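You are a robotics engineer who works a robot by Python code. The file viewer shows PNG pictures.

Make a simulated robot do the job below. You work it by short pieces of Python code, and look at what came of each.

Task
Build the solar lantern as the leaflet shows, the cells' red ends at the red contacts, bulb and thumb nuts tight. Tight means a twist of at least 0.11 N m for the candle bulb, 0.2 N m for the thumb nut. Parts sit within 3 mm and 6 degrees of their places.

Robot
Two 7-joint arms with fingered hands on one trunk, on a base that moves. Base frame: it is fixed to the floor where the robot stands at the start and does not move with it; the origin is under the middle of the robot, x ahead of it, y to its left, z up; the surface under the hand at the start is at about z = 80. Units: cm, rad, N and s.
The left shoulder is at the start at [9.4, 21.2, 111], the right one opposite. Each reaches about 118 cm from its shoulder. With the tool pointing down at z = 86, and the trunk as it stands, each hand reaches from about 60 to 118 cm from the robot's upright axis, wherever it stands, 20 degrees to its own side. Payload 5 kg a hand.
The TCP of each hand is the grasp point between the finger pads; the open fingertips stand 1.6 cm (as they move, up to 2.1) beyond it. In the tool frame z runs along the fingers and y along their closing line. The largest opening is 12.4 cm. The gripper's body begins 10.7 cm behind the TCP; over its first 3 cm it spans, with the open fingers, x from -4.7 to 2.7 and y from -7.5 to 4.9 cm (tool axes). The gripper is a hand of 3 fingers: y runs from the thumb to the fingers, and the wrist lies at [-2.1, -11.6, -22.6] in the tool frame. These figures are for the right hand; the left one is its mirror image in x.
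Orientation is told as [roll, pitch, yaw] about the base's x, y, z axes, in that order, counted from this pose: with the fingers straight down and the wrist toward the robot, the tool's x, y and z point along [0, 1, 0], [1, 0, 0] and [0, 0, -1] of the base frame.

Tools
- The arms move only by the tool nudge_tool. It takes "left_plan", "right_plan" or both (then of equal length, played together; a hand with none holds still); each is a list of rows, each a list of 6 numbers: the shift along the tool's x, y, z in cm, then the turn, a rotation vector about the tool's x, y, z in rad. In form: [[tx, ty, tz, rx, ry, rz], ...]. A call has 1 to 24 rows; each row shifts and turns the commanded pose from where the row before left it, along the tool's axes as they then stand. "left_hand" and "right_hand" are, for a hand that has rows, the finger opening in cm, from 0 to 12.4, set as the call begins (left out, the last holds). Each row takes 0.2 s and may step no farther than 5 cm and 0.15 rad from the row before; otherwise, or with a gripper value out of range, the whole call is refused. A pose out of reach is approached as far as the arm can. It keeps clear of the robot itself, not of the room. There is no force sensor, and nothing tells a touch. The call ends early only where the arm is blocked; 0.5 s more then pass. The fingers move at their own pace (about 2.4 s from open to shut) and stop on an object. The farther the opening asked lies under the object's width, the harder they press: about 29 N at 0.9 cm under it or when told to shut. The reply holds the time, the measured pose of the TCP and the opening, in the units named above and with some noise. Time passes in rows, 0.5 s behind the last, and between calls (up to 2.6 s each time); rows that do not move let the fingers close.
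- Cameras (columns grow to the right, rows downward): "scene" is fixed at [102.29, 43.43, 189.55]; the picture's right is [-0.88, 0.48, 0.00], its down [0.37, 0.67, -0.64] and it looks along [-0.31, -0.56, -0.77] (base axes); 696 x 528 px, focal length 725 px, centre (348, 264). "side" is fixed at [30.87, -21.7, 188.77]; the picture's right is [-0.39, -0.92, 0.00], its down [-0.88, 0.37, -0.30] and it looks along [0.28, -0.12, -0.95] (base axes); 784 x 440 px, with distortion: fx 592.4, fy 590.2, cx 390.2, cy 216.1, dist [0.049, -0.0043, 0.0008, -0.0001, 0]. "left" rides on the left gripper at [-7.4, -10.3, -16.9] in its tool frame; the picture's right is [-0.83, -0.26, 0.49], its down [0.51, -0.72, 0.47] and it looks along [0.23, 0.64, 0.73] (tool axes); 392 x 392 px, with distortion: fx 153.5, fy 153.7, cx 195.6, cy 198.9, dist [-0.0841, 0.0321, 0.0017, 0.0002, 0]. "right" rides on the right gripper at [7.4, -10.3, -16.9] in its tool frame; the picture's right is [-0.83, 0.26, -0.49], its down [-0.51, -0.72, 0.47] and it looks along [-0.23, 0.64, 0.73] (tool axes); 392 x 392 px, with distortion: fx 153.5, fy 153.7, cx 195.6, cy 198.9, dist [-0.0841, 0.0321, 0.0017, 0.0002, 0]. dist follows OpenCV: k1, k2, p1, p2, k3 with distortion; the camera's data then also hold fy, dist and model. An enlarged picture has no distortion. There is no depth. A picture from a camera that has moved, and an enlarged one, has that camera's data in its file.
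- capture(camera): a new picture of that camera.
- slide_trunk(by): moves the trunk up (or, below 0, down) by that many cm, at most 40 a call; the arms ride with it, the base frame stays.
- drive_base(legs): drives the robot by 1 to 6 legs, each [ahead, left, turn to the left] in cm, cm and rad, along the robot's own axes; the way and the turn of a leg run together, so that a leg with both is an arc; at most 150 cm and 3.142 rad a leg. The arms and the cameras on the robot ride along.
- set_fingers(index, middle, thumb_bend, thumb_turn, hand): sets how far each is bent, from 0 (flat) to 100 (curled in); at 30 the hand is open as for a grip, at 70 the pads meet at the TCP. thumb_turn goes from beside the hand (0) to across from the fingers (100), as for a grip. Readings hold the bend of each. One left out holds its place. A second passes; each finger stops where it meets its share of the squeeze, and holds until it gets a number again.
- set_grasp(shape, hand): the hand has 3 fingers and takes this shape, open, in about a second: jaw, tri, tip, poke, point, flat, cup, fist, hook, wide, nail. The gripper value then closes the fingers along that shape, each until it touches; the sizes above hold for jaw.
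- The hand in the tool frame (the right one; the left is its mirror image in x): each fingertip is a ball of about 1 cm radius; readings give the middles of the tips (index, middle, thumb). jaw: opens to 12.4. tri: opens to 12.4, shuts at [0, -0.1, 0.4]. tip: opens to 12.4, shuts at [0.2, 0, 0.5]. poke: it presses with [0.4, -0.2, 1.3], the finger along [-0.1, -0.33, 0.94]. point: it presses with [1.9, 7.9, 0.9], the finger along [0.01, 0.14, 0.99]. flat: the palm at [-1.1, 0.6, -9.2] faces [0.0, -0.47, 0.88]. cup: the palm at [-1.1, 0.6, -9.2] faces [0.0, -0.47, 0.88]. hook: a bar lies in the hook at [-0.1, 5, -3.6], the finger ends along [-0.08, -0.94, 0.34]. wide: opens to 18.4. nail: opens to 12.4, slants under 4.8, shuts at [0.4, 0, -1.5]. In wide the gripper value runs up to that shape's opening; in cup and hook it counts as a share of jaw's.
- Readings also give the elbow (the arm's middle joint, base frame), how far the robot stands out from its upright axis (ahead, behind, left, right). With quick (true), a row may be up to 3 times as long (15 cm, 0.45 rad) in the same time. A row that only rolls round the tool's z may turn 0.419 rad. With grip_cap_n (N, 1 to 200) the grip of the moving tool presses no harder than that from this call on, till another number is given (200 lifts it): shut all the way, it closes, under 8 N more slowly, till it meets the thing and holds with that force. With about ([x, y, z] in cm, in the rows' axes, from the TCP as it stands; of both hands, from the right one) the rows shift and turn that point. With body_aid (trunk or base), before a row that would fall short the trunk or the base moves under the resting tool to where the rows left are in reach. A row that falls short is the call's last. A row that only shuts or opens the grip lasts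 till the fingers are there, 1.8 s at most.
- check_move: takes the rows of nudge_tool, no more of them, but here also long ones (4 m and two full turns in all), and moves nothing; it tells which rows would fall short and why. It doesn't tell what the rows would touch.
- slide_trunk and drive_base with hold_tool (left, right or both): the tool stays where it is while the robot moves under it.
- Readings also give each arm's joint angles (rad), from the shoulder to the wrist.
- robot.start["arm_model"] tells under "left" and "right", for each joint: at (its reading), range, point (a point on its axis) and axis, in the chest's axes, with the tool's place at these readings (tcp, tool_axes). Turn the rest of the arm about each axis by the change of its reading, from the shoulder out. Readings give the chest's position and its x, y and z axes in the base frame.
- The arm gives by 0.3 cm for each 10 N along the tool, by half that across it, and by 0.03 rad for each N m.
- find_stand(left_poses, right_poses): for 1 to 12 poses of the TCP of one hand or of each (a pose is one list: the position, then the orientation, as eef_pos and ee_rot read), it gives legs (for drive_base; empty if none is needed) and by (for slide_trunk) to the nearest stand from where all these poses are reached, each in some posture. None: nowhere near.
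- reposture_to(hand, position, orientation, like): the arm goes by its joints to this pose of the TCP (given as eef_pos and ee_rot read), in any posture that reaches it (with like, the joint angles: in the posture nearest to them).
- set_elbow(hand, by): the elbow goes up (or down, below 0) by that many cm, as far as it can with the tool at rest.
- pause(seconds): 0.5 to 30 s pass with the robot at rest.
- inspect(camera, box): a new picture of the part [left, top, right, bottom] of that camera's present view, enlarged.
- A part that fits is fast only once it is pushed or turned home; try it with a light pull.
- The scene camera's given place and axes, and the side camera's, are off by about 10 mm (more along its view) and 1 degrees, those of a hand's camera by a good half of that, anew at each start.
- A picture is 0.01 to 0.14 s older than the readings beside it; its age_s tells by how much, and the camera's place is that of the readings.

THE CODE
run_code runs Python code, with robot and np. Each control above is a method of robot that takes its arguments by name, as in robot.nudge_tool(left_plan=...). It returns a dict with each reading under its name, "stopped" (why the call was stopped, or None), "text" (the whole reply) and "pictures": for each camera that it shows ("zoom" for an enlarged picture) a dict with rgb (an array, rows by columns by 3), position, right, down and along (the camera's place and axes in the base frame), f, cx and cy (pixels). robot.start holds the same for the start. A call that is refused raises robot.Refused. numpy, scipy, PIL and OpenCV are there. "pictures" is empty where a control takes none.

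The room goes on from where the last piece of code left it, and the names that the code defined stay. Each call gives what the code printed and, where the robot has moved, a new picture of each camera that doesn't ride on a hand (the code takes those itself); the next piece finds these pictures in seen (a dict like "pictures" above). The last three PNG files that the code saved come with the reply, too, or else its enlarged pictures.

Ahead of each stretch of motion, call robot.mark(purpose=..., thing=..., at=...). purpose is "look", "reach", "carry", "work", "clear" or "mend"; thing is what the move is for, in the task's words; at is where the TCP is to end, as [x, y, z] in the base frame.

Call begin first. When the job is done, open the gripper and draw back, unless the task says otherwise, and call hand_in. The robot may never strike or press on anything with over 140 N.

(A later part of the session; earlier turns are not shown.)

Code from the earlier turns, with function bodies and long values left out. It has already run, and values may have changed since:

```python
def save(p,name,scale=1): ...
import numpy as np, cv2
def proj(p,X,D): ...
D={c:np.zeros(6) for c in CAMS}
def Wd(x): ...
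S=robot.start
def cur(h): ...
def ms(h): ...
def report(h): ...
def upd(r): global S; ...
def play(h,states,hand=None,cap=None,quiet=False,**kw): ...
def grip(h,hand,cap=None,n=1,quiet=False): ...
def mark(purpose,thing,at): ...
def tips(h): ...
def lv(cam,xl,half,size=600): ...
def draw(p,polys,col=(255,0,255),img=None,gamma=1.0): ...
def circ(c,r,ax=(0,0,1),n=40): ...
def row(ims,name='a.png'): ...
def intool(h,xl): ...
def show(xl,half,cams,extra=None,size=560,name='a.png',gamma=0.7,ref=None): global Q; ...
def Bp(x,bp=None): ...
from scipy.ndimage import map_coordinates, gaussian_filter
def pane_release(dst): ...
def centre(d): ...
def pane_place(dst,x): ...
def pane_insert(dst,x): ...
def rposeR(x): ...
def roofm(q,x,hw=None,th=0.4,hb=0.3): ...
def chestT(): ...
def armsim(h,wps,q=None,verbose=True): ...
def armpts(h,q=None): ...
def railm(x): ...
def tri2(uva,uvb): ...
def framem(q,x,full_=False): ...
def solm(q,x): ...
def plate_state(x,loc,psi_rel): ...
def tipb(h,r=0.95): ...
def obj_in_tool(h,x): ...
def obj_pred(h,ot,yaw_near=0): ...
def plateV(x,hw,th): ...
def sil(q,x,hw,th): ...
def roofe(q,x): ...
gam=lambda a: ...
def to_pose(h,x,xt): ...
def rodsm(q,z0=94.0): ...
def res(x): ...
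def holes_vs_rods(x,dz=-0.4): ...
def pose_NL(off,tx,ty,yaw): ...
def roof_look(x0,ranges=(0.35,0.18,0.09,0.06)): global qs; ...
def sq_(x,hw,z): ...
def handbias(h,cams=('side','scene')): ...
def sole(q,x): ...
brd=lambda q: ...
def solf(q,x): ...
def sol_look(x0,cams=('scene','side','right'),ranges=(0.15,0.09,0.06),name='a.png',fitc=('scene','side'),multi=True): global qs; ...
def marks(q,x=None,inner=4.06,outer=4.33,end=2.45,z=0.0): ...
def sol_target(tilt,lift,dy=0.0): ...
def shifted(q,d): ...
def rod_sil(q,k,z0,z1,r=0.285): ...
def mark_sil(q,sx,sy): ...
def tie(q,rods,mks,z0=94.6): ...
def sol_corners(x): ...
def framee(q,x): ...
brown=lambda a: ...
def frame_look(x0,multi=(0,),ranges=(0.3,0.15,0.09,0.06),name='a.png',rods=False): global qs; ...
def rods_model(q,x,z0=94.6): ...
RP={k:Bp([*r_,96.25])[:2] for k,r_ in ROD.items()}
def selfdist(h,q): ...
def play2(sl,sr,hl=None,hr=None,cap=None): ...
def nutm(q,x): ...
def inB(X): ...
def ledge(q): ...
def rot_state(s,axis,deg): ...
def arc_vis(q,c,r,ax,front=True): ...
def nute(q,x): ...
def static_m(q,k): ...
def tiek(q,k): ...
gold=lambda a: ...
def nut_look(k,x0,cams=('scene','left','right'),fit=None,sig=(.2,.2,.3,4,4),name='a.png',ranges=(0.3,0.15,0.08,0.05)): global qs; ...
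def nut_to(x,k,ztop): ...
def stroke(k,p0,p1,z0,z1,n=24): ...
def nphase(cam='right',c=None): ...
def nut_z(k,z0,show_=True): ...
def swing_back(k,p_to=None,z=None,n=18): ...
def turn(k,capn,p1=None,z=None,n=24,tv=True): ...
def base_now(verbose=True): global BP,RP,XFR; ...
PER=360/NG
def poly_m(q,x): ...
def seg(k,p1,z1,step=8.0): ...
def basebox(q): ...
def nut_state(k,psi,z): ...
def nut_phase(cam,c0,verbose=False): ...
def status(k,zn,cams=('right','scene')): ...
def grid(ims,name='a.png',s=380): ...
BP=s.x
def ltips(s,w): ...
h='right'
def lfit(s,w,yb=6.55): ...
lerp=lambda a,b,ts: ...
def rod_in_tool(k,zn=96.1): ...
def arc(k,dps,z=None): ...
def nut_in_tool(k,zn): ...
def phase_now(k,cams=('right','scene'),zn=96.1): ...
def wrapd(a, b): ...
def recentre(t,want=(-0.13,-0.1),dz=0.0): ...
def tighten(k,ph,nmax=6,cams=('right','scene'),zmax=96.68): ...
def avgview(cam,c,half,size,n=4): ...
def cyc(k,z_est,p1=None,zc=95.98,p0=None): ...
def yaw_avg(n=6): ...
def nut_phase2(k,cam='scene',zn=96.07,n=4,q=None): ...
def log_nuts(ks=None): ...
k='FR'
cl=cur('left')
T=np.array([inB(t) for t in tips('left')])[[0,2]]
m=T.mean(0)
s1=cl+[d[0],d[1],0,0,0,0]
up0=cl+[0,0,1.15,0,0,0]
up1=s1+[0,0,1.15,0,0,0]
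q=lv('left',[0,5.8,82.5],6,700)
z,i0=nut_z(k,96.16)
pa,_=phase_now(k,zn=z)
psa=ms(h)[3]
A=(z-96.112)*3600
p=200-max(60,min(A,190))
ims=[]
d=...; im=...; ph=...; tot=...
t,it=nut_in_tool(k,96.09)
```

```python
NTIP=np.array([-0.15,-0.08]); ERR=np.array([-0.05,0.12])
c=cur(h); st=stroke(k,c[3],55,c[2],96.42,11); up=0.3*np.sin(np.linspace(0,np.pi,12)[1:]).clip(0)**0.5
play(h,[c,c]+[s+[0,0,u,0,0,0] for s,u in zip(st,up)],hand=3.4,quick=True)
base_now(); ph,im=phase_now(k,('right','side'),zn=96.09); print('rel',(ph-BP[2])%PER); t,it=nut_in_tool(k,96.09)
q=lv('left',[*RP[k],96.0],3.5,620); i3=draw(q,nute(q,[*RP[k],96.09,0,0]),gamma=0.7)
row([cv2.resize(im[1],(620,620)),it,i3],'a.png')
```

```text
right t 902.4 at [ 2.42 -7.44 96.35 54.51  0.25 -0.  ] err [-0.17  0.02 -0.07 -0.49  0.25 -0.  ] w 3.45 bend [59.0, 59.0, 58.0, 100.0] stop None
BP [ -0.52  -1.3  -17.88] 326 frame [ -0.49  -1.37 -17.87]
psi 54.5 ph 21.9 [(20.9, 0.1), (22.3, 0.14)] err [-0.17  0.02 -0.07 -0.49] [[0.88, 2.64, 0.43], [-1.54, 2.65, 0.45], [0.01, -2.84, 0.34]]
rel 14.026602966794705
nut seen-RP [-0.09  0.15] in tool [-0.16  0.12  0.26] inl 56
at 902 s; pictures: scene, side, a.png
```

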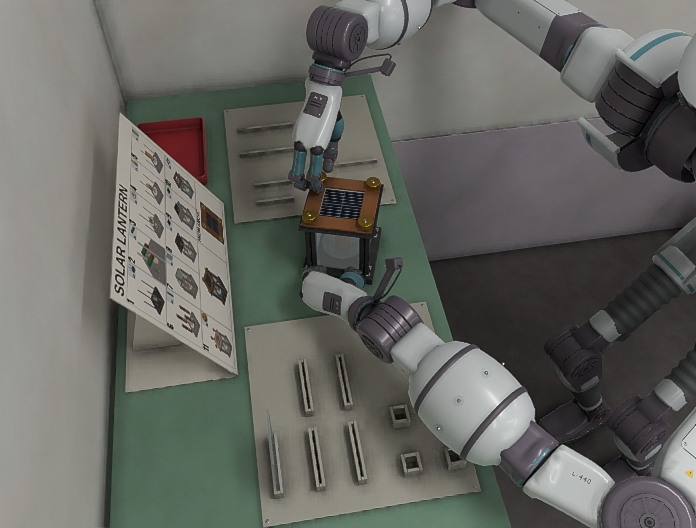

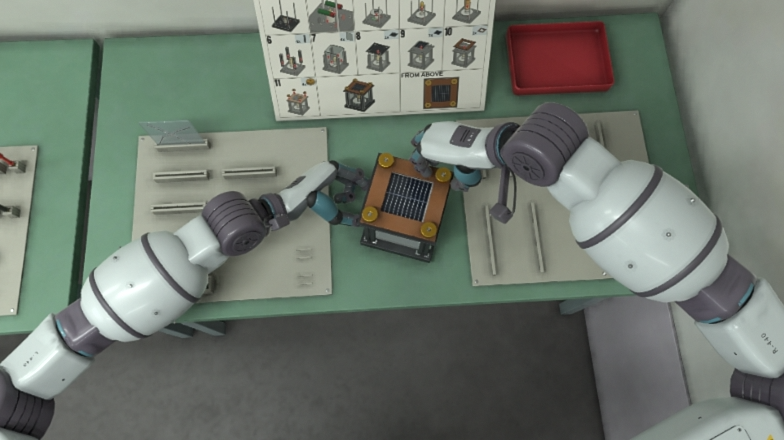

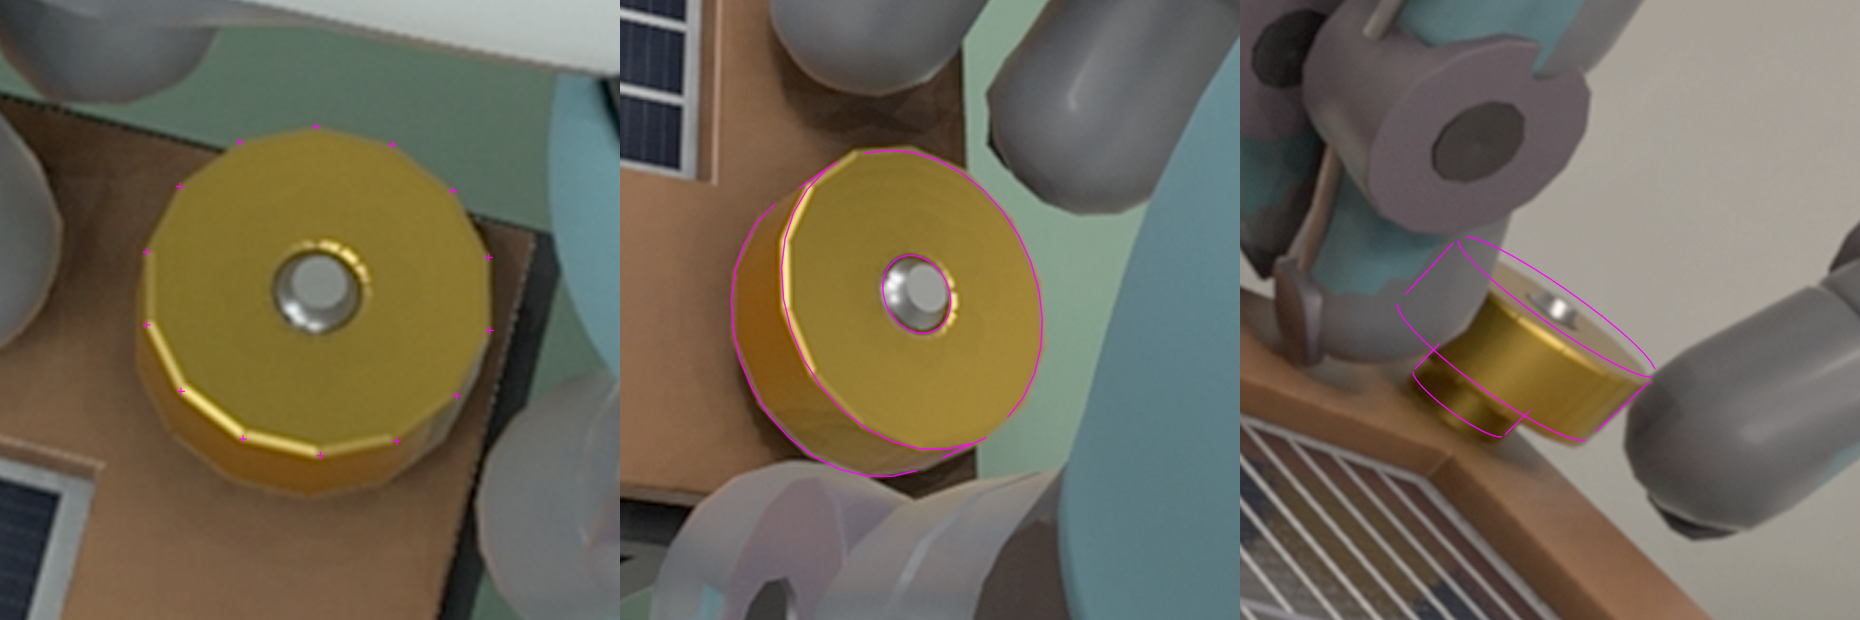

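```python
def hard(k,ph,t,cams,zn,nmax=5,capn=25,goal=34):
    s=recentre(t,(-0.15,-0.06))
    play(h,[s],quiet=True,hand=0,cap=capn); grip(h,0,cap=capn,quiet=True)
    ph1,im=phase_now(k,cams,zn); ims=[im]; tot=0
    f=S['right_fingertips']; assert abs(f[2][0])<0.5 and ms(h)[2]<96.6 and f[2][1]<-1.5
    low=0
    for i in range(nmax):
        st=arc(k,[-8,-16])
        if i==0: st=[cur(h)]+st
        play(h,st,quiet=True)
        p2,im=phase_now(k,cams,zn); ims.append(im); d=wrapd(ph,p2); ph=p2; tot+=d; print('   advance %.1f tot %.1f'%(d,tot))
        low=low+1 if d<3 else 0; f=S['right_fingertips']
        if (low>=2 and i>=2) or tot>goal or ms(h)[2]>96.65 or f[2][0]<-0.85 or f[2][0]>0.5 or f[2][1]>-1.4: break
    grid(ims[-4:],'a.png',s=460); base_now(); return ph
ph=hard(k,ph,t,('right','side'),96.09,nmax=3)
```

```text
psi 54.4 ph 20.4 [(18.7, 0.09), (23.4, 0.07)] err [-0.29  0.19  0.01 -0.57] [[0.9, 0.92, 0.46], [-1.43, 1.23, 0.43], [0.04, -1.94, 0.38]]
psi 39.1 ph nan [(0.0, nan), (0.0, nan)] err [-0.53  0.57  0.15  0.1 ] [[0.54, 0.46, 0.42], [-1.5, 1.45, 0.59], [0.79, -0.43, 0.05]]
   advance nan tot nan
BP [ -0.48  -1.4  -17.95] 181 frame [ -0.41  -1.53 -18.07]
at 905 s; pictures: scene, side, a.png
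```

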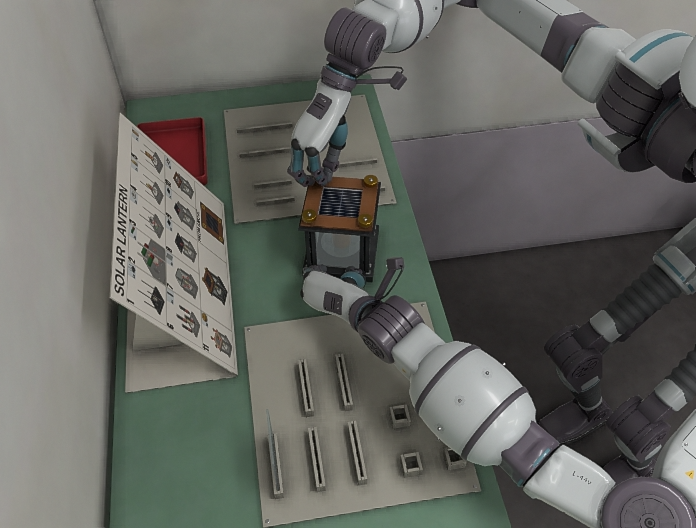

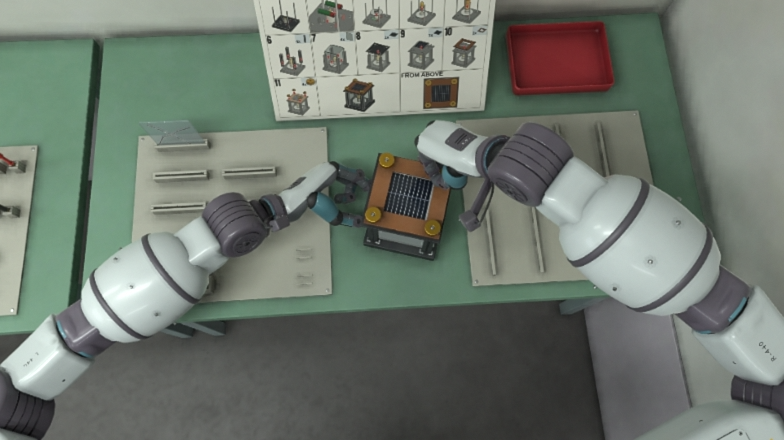

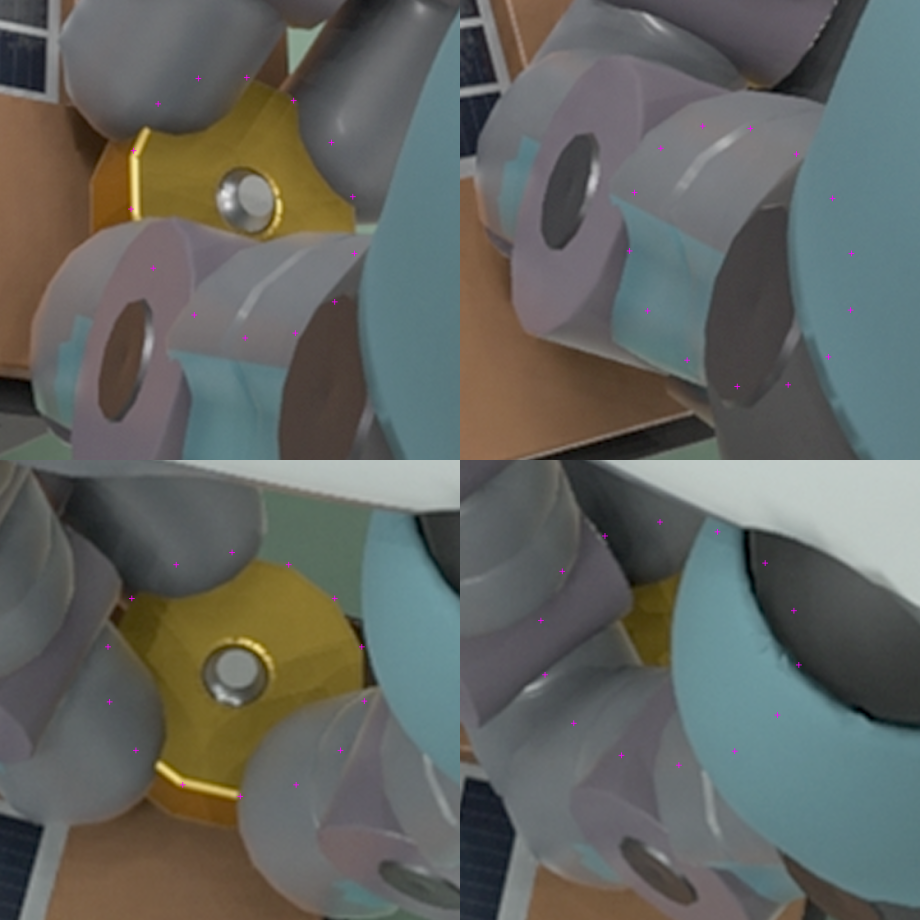

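```python
mark('mend','thumb nut',cur(h)[:3]+[0,0,0.6])
c=cur(h); play(h,[c+[0,0,0.25,0,0,0],c+[0,0,0.5,0,0,0],c+[0,0,0.6,0,0,0],c+[0,0,0.6,0,0,0],c+[0,0,0.6,0,0,0]],hand=4.0)
base_now(); base_now(); report('left'); print([inB(t).round(2) for t in tips('left')])
show([BP[0],BP[1],90],12,['scene','side'],extra=lambda q:[c_ for kk in RP for c_ in nutm(q,[*RP[kk],96.08])]+ledge(q),size=800,name='a.png')
```

```text
right t 906.7 at [ 2.7  -7.28 96.92 38.58  0.18 -0.12] err [-0.09  0.07 -0.1  -0.42  0.18 -0.12] w 4.07 bend [57.0, 57.0, 57.0, 100.0] stop None
BP [ -0.48  -1.41 -17.87] 159 frame [ -0.46  -1.54 -18.59]
BP [ -0.47  -1.45 -17.63] 184 frame [ -0.39  -1.57 -17.74]
left t 906.7 at [  1.8    5.34  83.44 -14.09 -53.36  14.95] err [ 0.02  0.02  0.94 -0.85 -0.44  0.09] w 3.69 bend [58.0, 93.0, 58.0, 100.0] stop None
[array([ 2.84,  6.91, 83.14]), array([-0.53, 12.52, 85.6 ]), array([-2.66,  6.72, 83.33])]
at 907 s; pictures: scene, side, a.png
```

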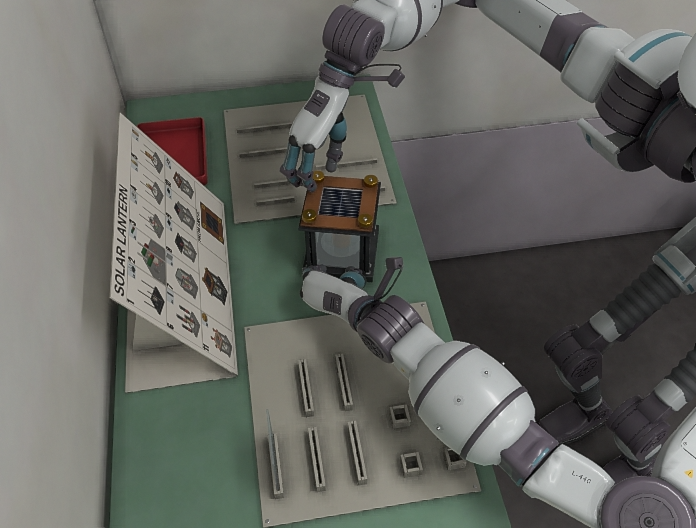

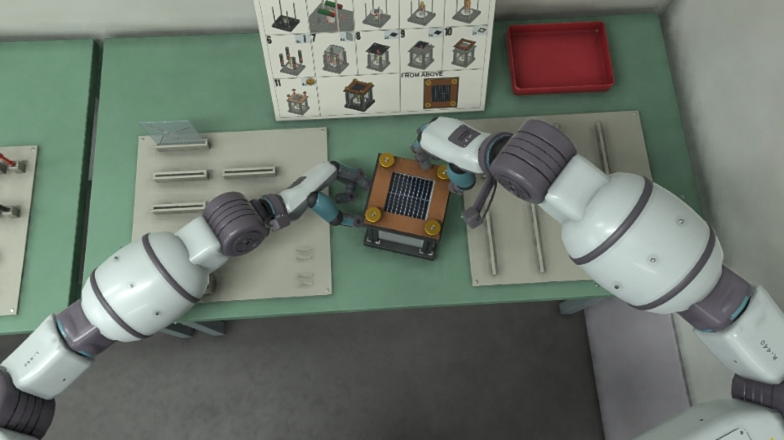

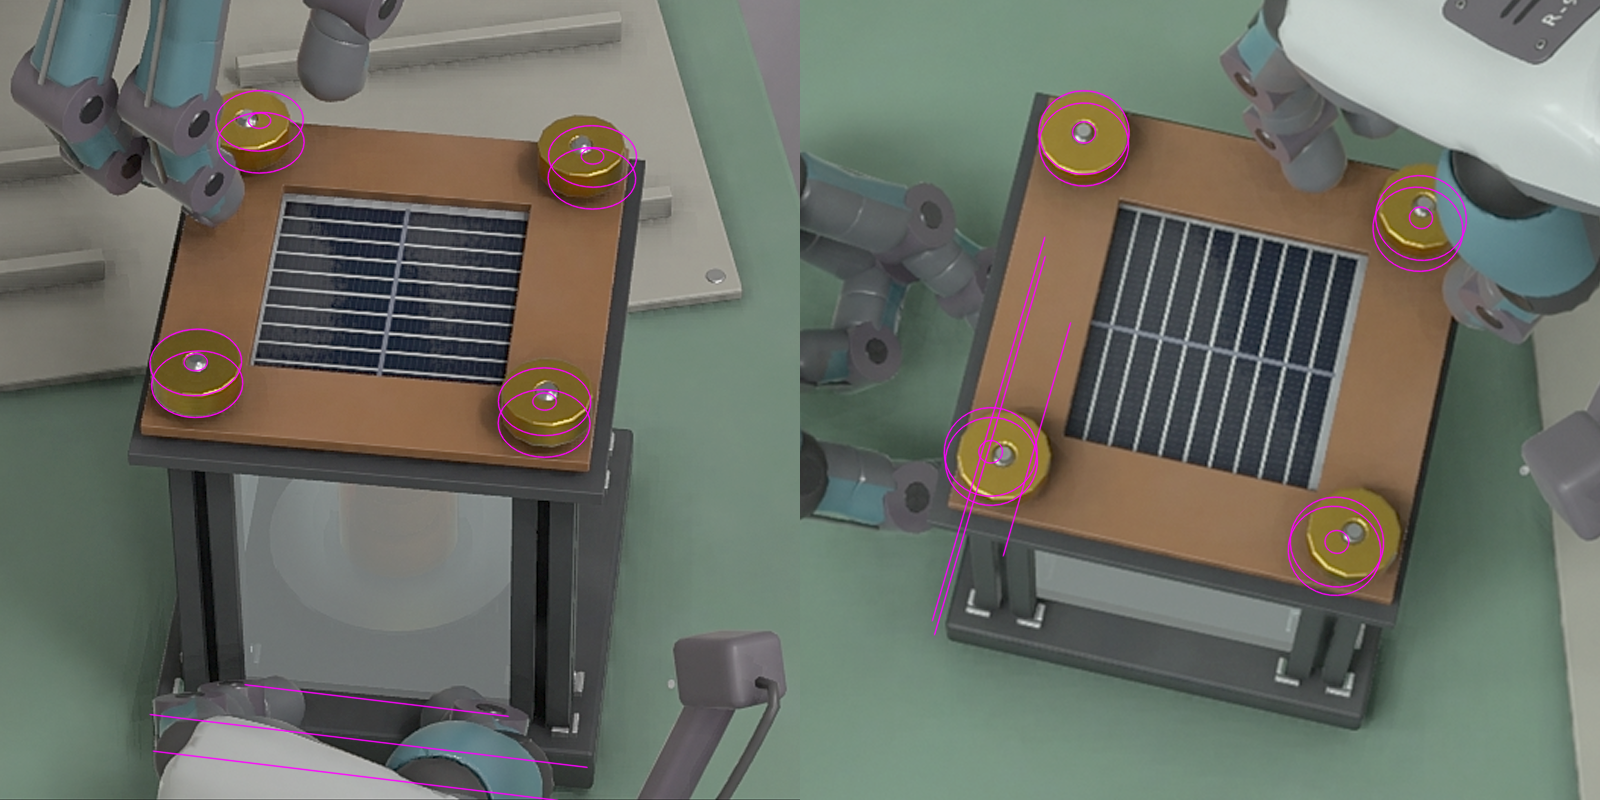

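```python
DONE=['NR','FL','NL','FR']; NZ={'NR':96.09,'FL':96.06,'NL':96.06,'FR':96.09}
BP=np.array([-0.33,-1.63,-15.9]); base_now(); base_now(); log_nuts(['NR','FL','NL'])
print([inB(t).round(2) for t in tips('left')])
ph,im=phase_now(k,('right','scene'),96.09); print('rel',(ph-BP[2])%PER); t,it=nut_in_tool(k,96.09)
q=lv('left',[0,5.8,82.5],6,620); row([draw(q,ledge(q)),it,cv2.resize(im[0],(620,620))],'a.png')
```

```text
BP [ -0.35  -1.69 -15.34] 396 frame [ -0.32  -1.75 -15.34]
BP [ -0.35  -1.69 -15.35] 399 frame [ -0.32  -1.75 -15.35]
BP [ -0.35  -1.69 -15.35] 401 frame [ -0.32  -1.75 -15.34]
NR abs [np.float64(11.9), np.float64(11.9)] rel 1.5 res 0.0031
FL abs [np.float64(14.3), np.float64(14.3)] rel 3.9 res 0.0043
NL abs [np.float64(10.8), np.float64(10.7)] rel 0.4 res 0.0048
[array([ 2.93,  7.  , 83.14]), array([-0.21, 12.73, 85.6 ]), array([-2.58,  7.02, 83.33])]
psi 38.6 ph 21.5 [(21.3, 0.17), (22.3, 0.09)] err [-0.09  0.07 -0.1  -0.42] [[0.95, 2.96, 0.49], [-1.55, 3.02, 0.52], [-0.01, -3.07, 0.25]]
rel 11.106489440148657
nut seen-RP [0.06 0.01] in tool [-0.74  0.06  0.83] inl 53
at 907 s; pictures: a.png
```

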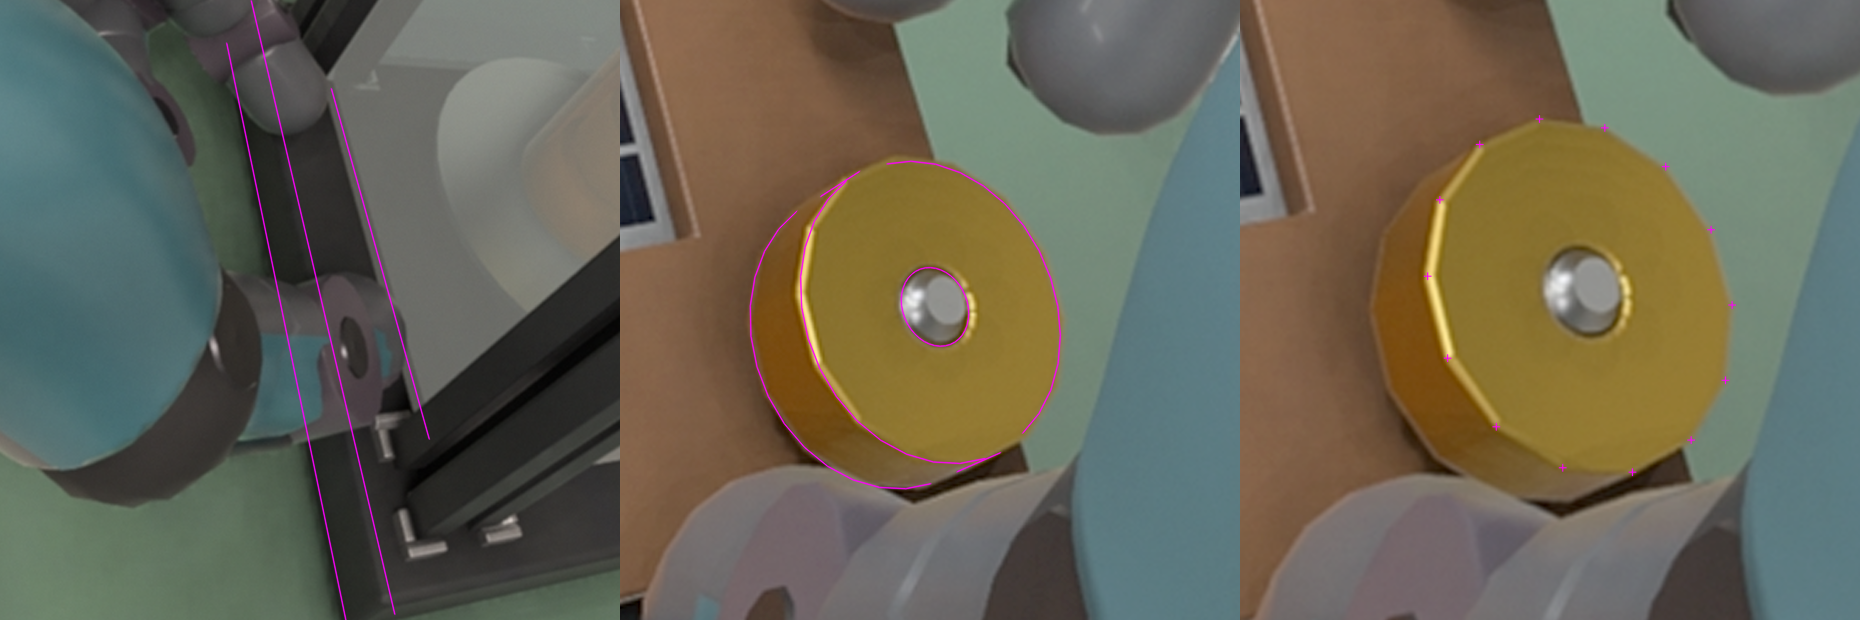

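```python
cl=cur('left'); T=np.array([inB(t_) for t_ in tips('left')])[[0,2]]; m=T.mean(0)
d=Bp([0.0,6.5,0])-Bp([m[0],m[1],0]); print(d)
s1=cl+[d[0],d[1],0,0,0,0]; up0=cl+[0,0,1.15,0,0,0]; up1=s1+[0,0,1.15,0,0,0]
NTIP=np.array([-0.15,-0.08]); ERR=np.array([-0.14,0.02])
cr=cur(h); sr1=nut_state(k,56,96.42); hi=sr1.copy(); hi[2]=cr[2]-0.1
mark('mend','thumb nut',sr1[:3])
play2(lerp(cl,up0,[0.55,1])+lerp(up0,up1,[0.55,1])+lerp(up1,s1,[0.25,0.55,0.85,1]), lerp(cr,hi,[0.15,0.4,0.65,0.85,1])+lerp(hi,sr1,[0.4,0.8,1]),hr=3.4)
base_now(); print([inB(t_).round(2) for t_ in tips('left')])
ph,im=phase_now(k,('right','side'),zn=96.09); print('rel',(ph-BP[2])%PER); t,it=nut_in_tool(k,96.09)
q=lv('left',[0,5.8,82.5],6,620); row([draw(q,ledge(q)),it,cv2.resize(im[1],(620,620))],'a.png')
```

```text
[-0.305 -0.445  0.   ]
left t 908.7 at [  1.45   5.12  83.29 -13.69 -53.4   14.48] err [-0.03  0.24  0.79 -0.45 -0.48 -0.38] w 3.5 bend [59.0, 93.0, 58.0, 100.0] stop None
right t 908.7 at [ 2.94 -7.57 96.29 55.27  0.23 -0.23] err [-0.18  0.04 -0.13 -0.73  0.23 -0.23] w 3.47 bend [59.0, 59.0, 59.0, 100.0] stop None
BP [ -0.35  -1.69 -15.36] 390 frame [ -0.32  -1.75 -15.34]
[array([ 2.63,  6.46, 83.2 ]), array([-0.56, 12.41, 85.48]), array([-2.84,  6.63, 83.33])]
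psi 55.3 ph 21.0 [(20.7, 0.17), (21.5, 0.14)] err [-0.18  0.04 -0.13 -0.73] [[0.91, 2.69, 0.52], [-1.56, 2.54, 0.45], [-0.12, -2.75, 0.26]]
rel 10.65166223701977
nut seen-RP [-0.08  0.11] in tool [-0.19 -0.06  0.2 ] inl 54
at 909 s; pictures: scene, side, a.png
```

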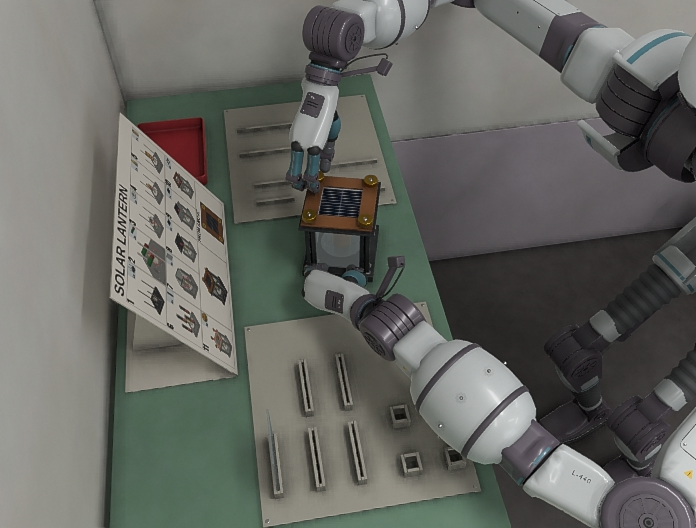

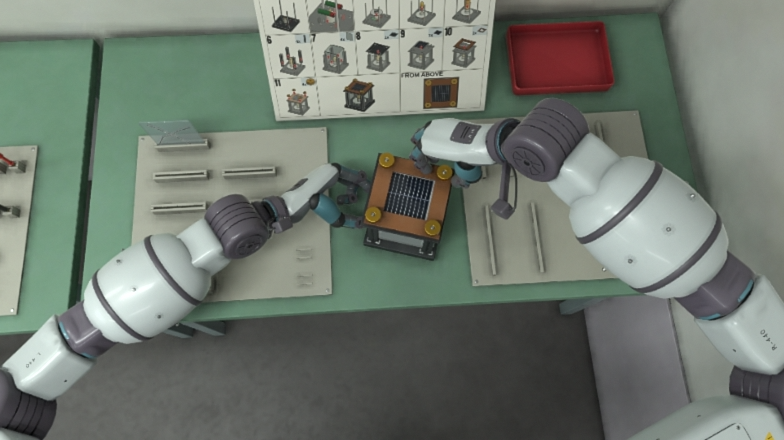

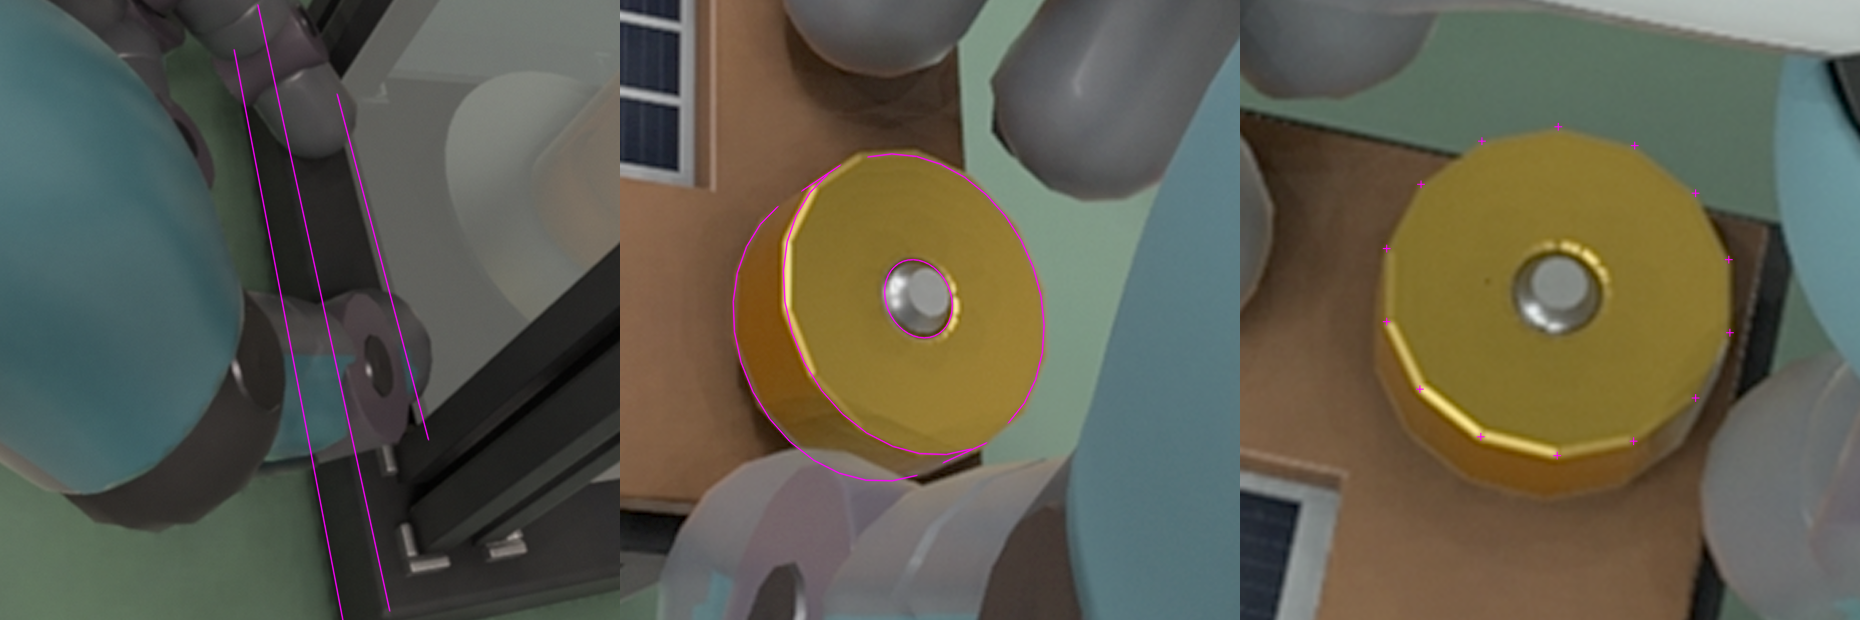

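```python
mark('work','thumb nut',cur(h)[:3])
play(h,[recentre(t,(-0.05,-0.08))],quiet=True)
def fing(i,m,tb):
    r=upd(robot.set_fingers(index=i,middle=m,thumb_bend=tb,hand='right')); report(h); print(S['right_fingertips'])
def full_err(): 
    e=ms(h)-cur(h); a=np.radians(cur(h)[3]); X=np.array([-np.sin(a),np.cos(a)]); Y=np.array([np.cos(a),np.sin(a)])
    u=np.array([*(0.082*X+0.455*Y),-0.886]); tw=-np.array([e[4],e[5],e[3]])@u
    print('   tool err x %.2f y %.2f z %.2f  twist %.2f yaw %.2f bend'%(e[:2]@X,e[:2]@Y,e[2],tw,e[3]),S['right_bend'])
full_err()
fing(68.5,71,65.5); full_err()
p1,im=phase_now(k,('right','side'),zn=96.09); t,it=nut_in_tool(k,96.09); base_now()
row([it,cv2.resize(im[1],(620,620))],'a.png')
```

```text
tool err x 0.15 y -0.17 z -0.06  twist -0.58 yaw -0.73 bend [59.0, 59.0, 59.0, 100.0]
right t 910.7 at [ 3.03 -7.76 96.37 55.74  0.23  0.29] err [-0.22 -0.09 -0.05 -0.26  0.23  0.29] w 1.77 bend [68.0, 71.0, 63.0, 100.0] stop None
[[0.77, 1.31, 0.48], [-1.66, 0.65, 0.25], [0.28, -1.96, 0.27]]
   tool err x 0.13 y -0.20 z -0.05  twist -0.40 yaw -0.26 bend [68.0, 71.0, 63.0, 100.0]
psi 55.7 ph 0.8 [(0.2, 0.14), (1.8, 0.11)] err [-0.22 -0.09 -0.05 -0.26] [[0.77, 1.31, 0.48], [-1.66, 0.65, 0.25], [0.28, -1.96, 0.27]]
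nut seen-RP [-0.12  0.05] in tool [-0.01 -0.03  0.28] inl 33
BP [ -0.35  -1.69 -15.33] 374 frame [ -0.32  -1.75 -15.3 ]
at 911 s; pictures: scene, side, a.png
```

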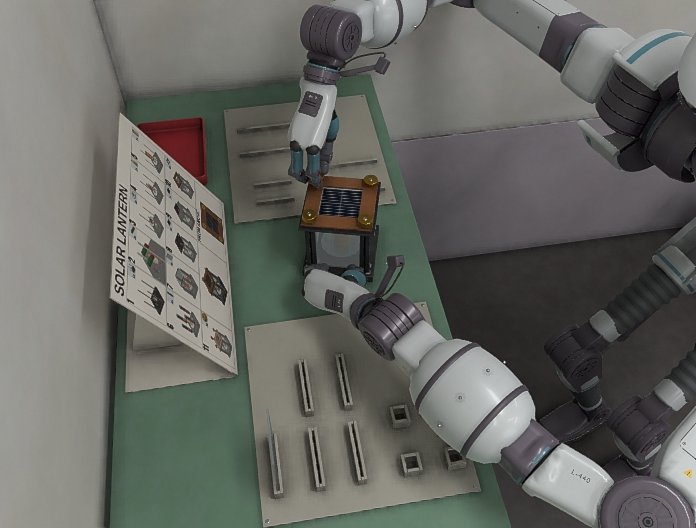

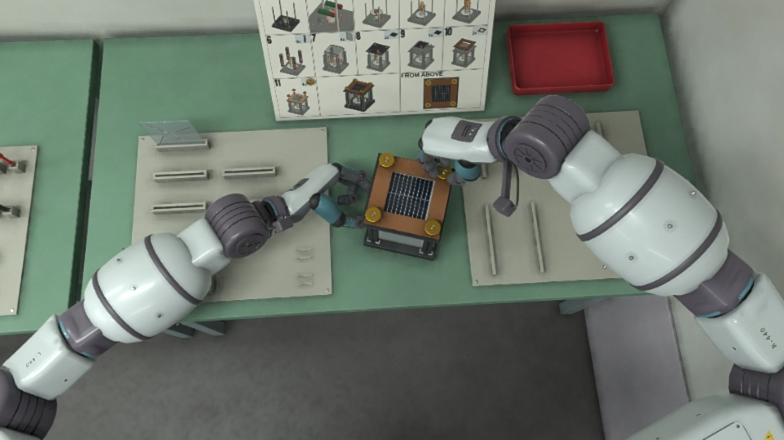

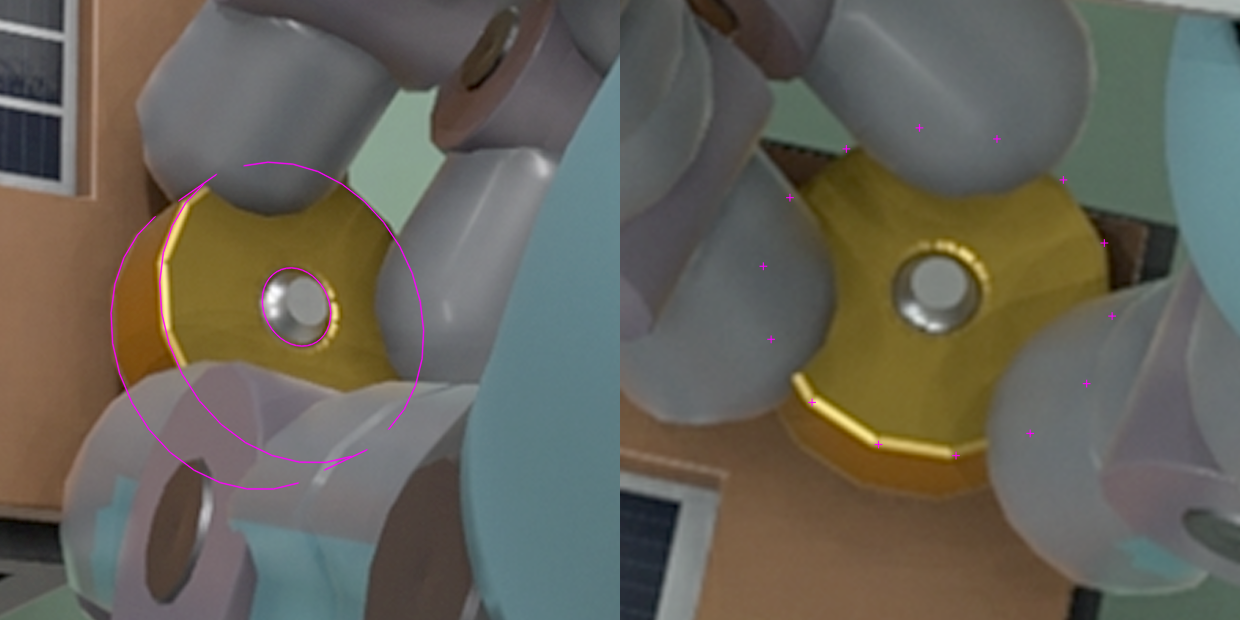

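```python
ph=p1; tot=-5.5; ims=[]
def parts(n,cams,zn,step=16,stop_low=2):
    global ph,tot,ims
    low=0
    for i in range(n):
        play(h,arc(k,[-step/2,-step]),quiet=True)
        p2,im=phase_now(k,cams,zn); ims.append(im); full_err(); f=S['right_fingertips']
        if not np.isfinite(p2): break
        d=wrapd(ph,p2); ph=p2; tot+=d; print('   advance %.1f tot %.1f'%(d,tot))
        low=low+1 if d<3 else 0
        if low>=stop_low or ms(h)[2]>96.65 or f[2][0]<-0.85 or f[2][0]>0.6 or f[2][1]>-1.4: break
    grid(ims[-4:],'a.png',s=460); base_now()
parts(3,('right','side'),96.09)
```

```text
psi 39.6 ph 4.4 [(4.5, 0.16), (4.1, 0.13)] err [-0.3   0.1   0.08 -0.41] [[0.84, 1.1, 0.38], [-1.44, 0.93, 0.31], [-0.29, -1.96, 0.43]]
   tool err x 0.27 y -0.17 z 0.08  twist -0.38 yaw -0.41 bend [70.0, 71.0, 68.0, 100.0]
   advance -3.6 tot -9.1
psi 23.5 ph 3.7 [(4.3, 0.15), (3.1, 0.14)] err [ 0.03 -0.09  0.07 -0.5 ] [[0.93, 1.39, 0.52], [-1.44, 0.93, 0.31], [0.02, -1.98, 0.54]]
   tool err x -0.09 y -0.01 z 0.07  twist -0.57 yaw -0.50 bend [67.0, 71.0, 68.0, 100.0]
   advance 0.6 tot -8.4
BP [ -0.35  -1.64 -15.09] 373 frame [ -0.32  -1.69 -15.06]
at 912 s; pictures: scene, side, a.png
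```

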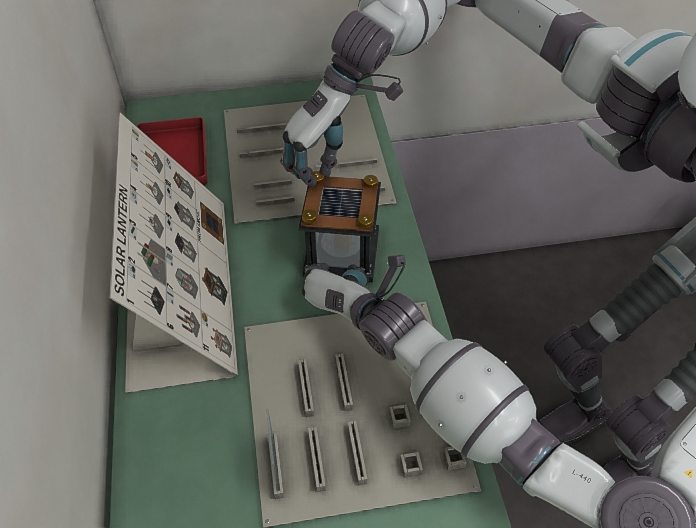

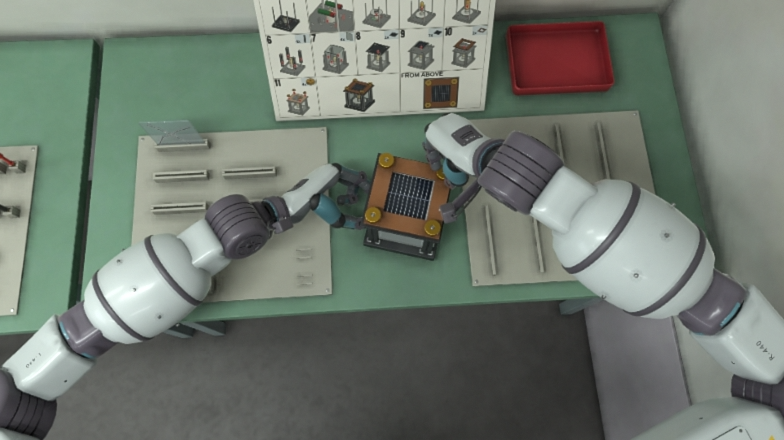

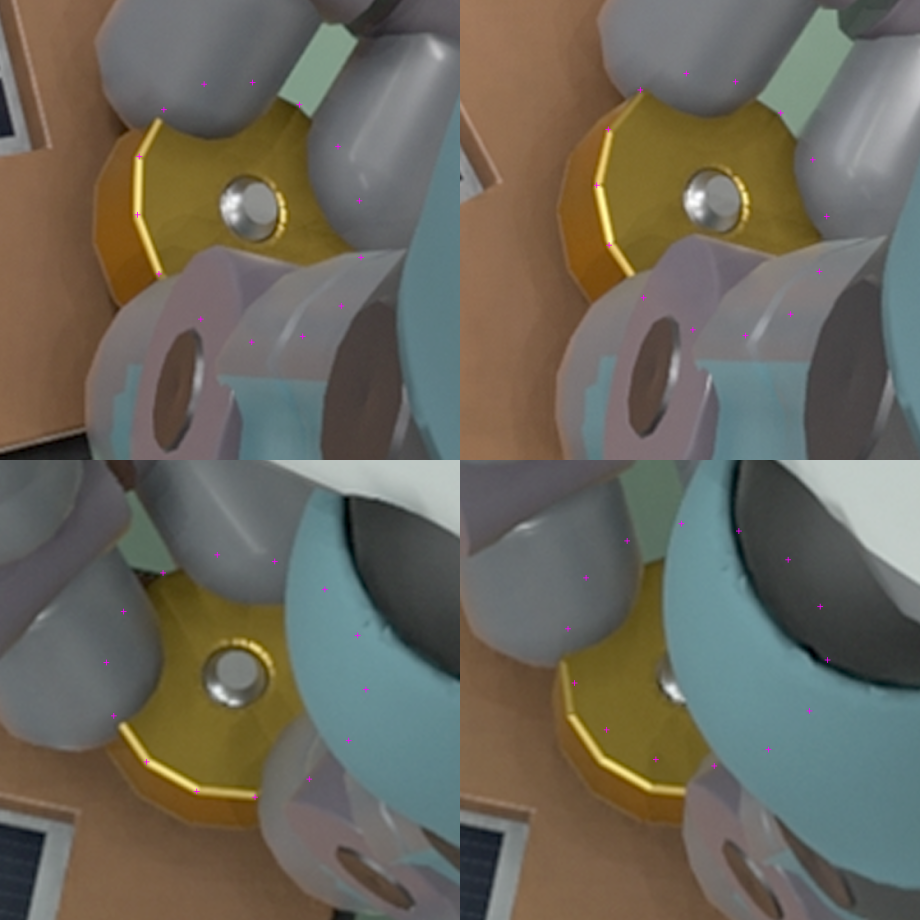

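```python
def topface(cam,k,n=8,zn=96.08,size=500,half=1.4):
    q=avgviewf(cam,[*RP[k],zn],2.0,700,n); g=np.linspace(half,-half,size); X,Y=np.meshgrid(g,g,indexing='ij')
    uv=proj(q,Wd(np.stack([RP[k][0]+X.ravel(),RP[k][1]+Y.ravel(),zn+0*X.ravel()],1)),D)
    a=q['f32']; v=map_coordinates(a[...,0]+a[...,1],[uv[:,1],uv[:,0]],order=1).reshape(size,size)
    hp=gaussian_filter(v,1.5)/gaussian_filter(v,14)-1
    return np.clip(128+hp*5000,0,255).astype(np.uint8)
def avgviewf(cam,c,half,size,n=4):
    qs_=[lv(cam,c,half,size) for _ in range(n)]; q=dict(qs_[0]); q['f32']=np.mean([x['rgb'].astype(float) for x in qs_],0); q['rgb']=q['f32'].astype(np.uint8); return q
ims=[topface('right','FR',size=460)]+[topface('scene',kk,size=460) for kk in('NR','FL','NL')]
ims2=[topface('right','NR',size=460)]+[topface('side',kk,size=460) for kk in('NR','FL','NL')]
im=np.concatenate([np.concatenate(ims,1),np.concatenate(ims2,1)],0); save(np.stack([im]*3,-1),'a.png')
```

```text
at 912 s; pictures: a.png
```

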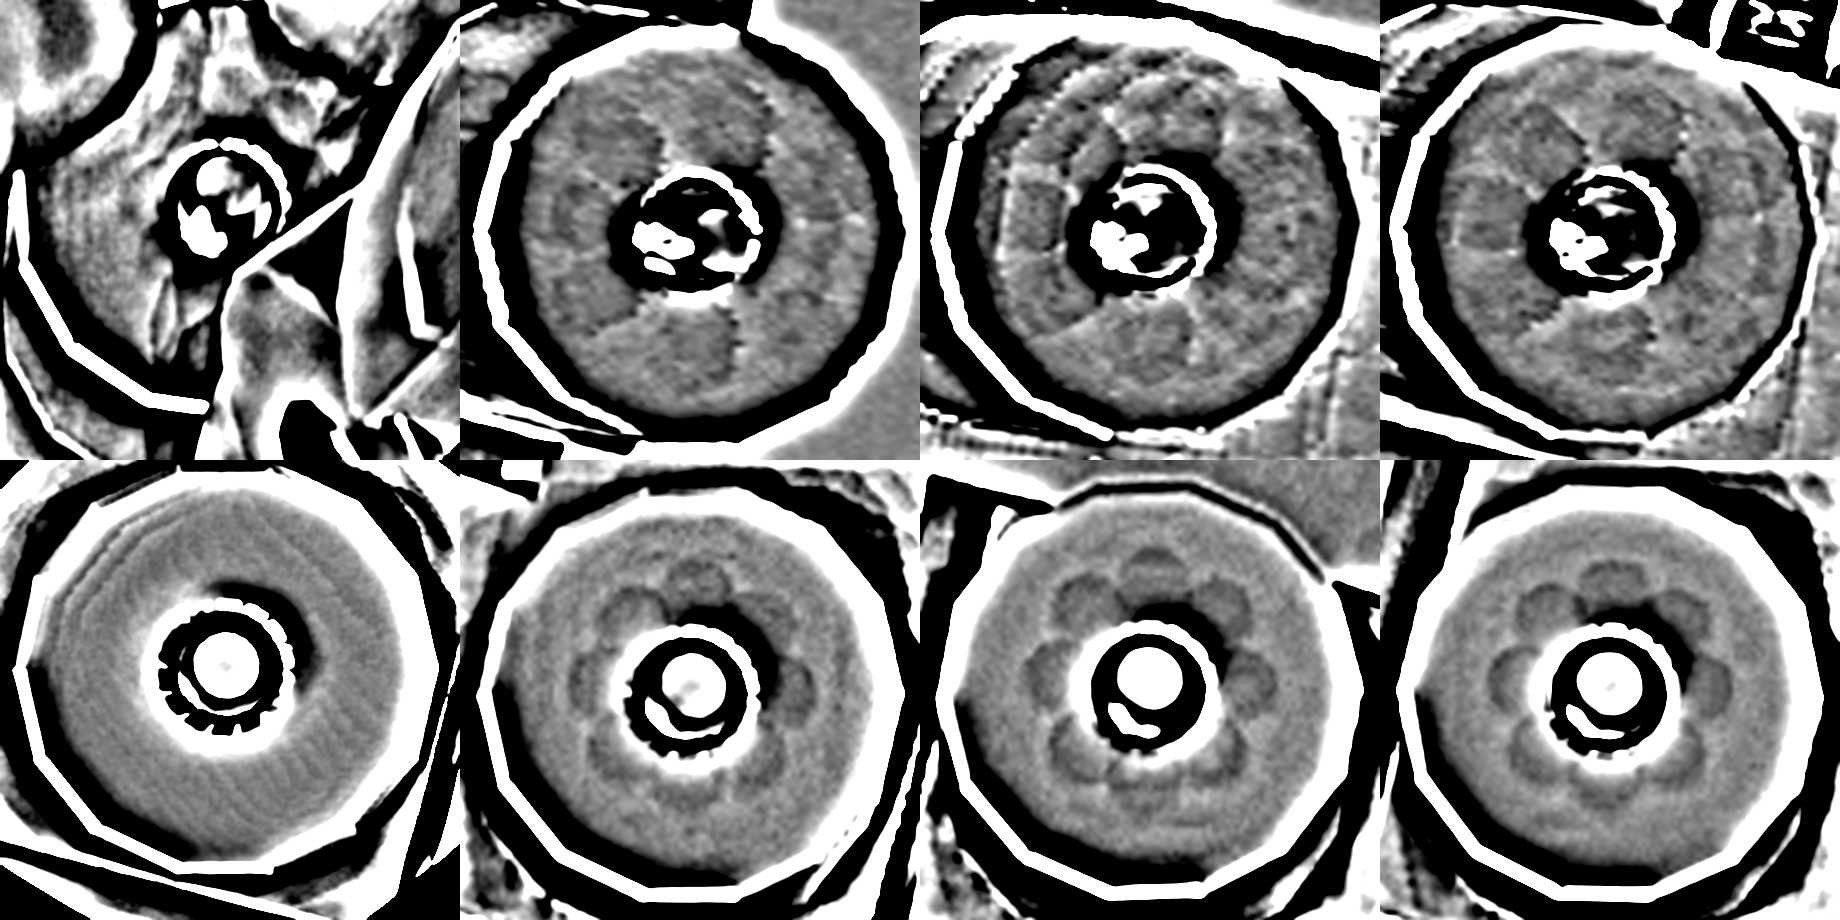

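```python
def hole_in_tool(k,zn,draw_=True):
    q=lv('right',[*RP[k],zn],1.6,620); a=gaussian_filter(q['rgb'].astype(float),(2,2,0)); yl=(a[...,1]-a[...,2])/(a[...,0]+a[...,1]+20)
    best=None
    for dx in np.arange(-0.7,0.71,0.04):
        for dy in np.arange(-0.7,0.71,0.04):
            c0=np.array([RP[k][0]+dx,RP[k][1]+dy,zn]); uv=proj(q,Wd(np.concatenate([circ(c0,0.27,n=20),circ(c0,0.41,n=20)])),D); n=len(uv)//2
            v=map_coordinates(yl,[uv[:,1],uv[:,0]],order=1,mode='nearest'); sc=(v[n:]-v[:n]).mean()-0.5*v[:n].mean()
            if best is None or sc>best[0]: best=(sc,c0)
    t=intool(h,best[1]); print('hole in tool',t.round(2),'seen-RP',(best[1][:2]-RP[k]).round(2),'score %.2f'%best[0])
    return t,draw(q,[circ(best[1],0.34)],gamma=0.7)
t,it=hole_in_tool(k,96.09); save(it,'a.png'); report(h); print(S['right_shape'])
```

```text
hole in tool [ 0.15 -0.09  0.4 ] seen-RP [0.14 0.06] score 0.16
right t 912.5 at [ 3.46 -7.82 96.49 23.5   0.28  0.06] err [ 0.03 -0.09  0.07 -0.5   0.28  0.06] w 2.04 bend [67.0, 71.0, 68.0, 100.0] stop None
fingers
at 912 s; pictures: a.png
```

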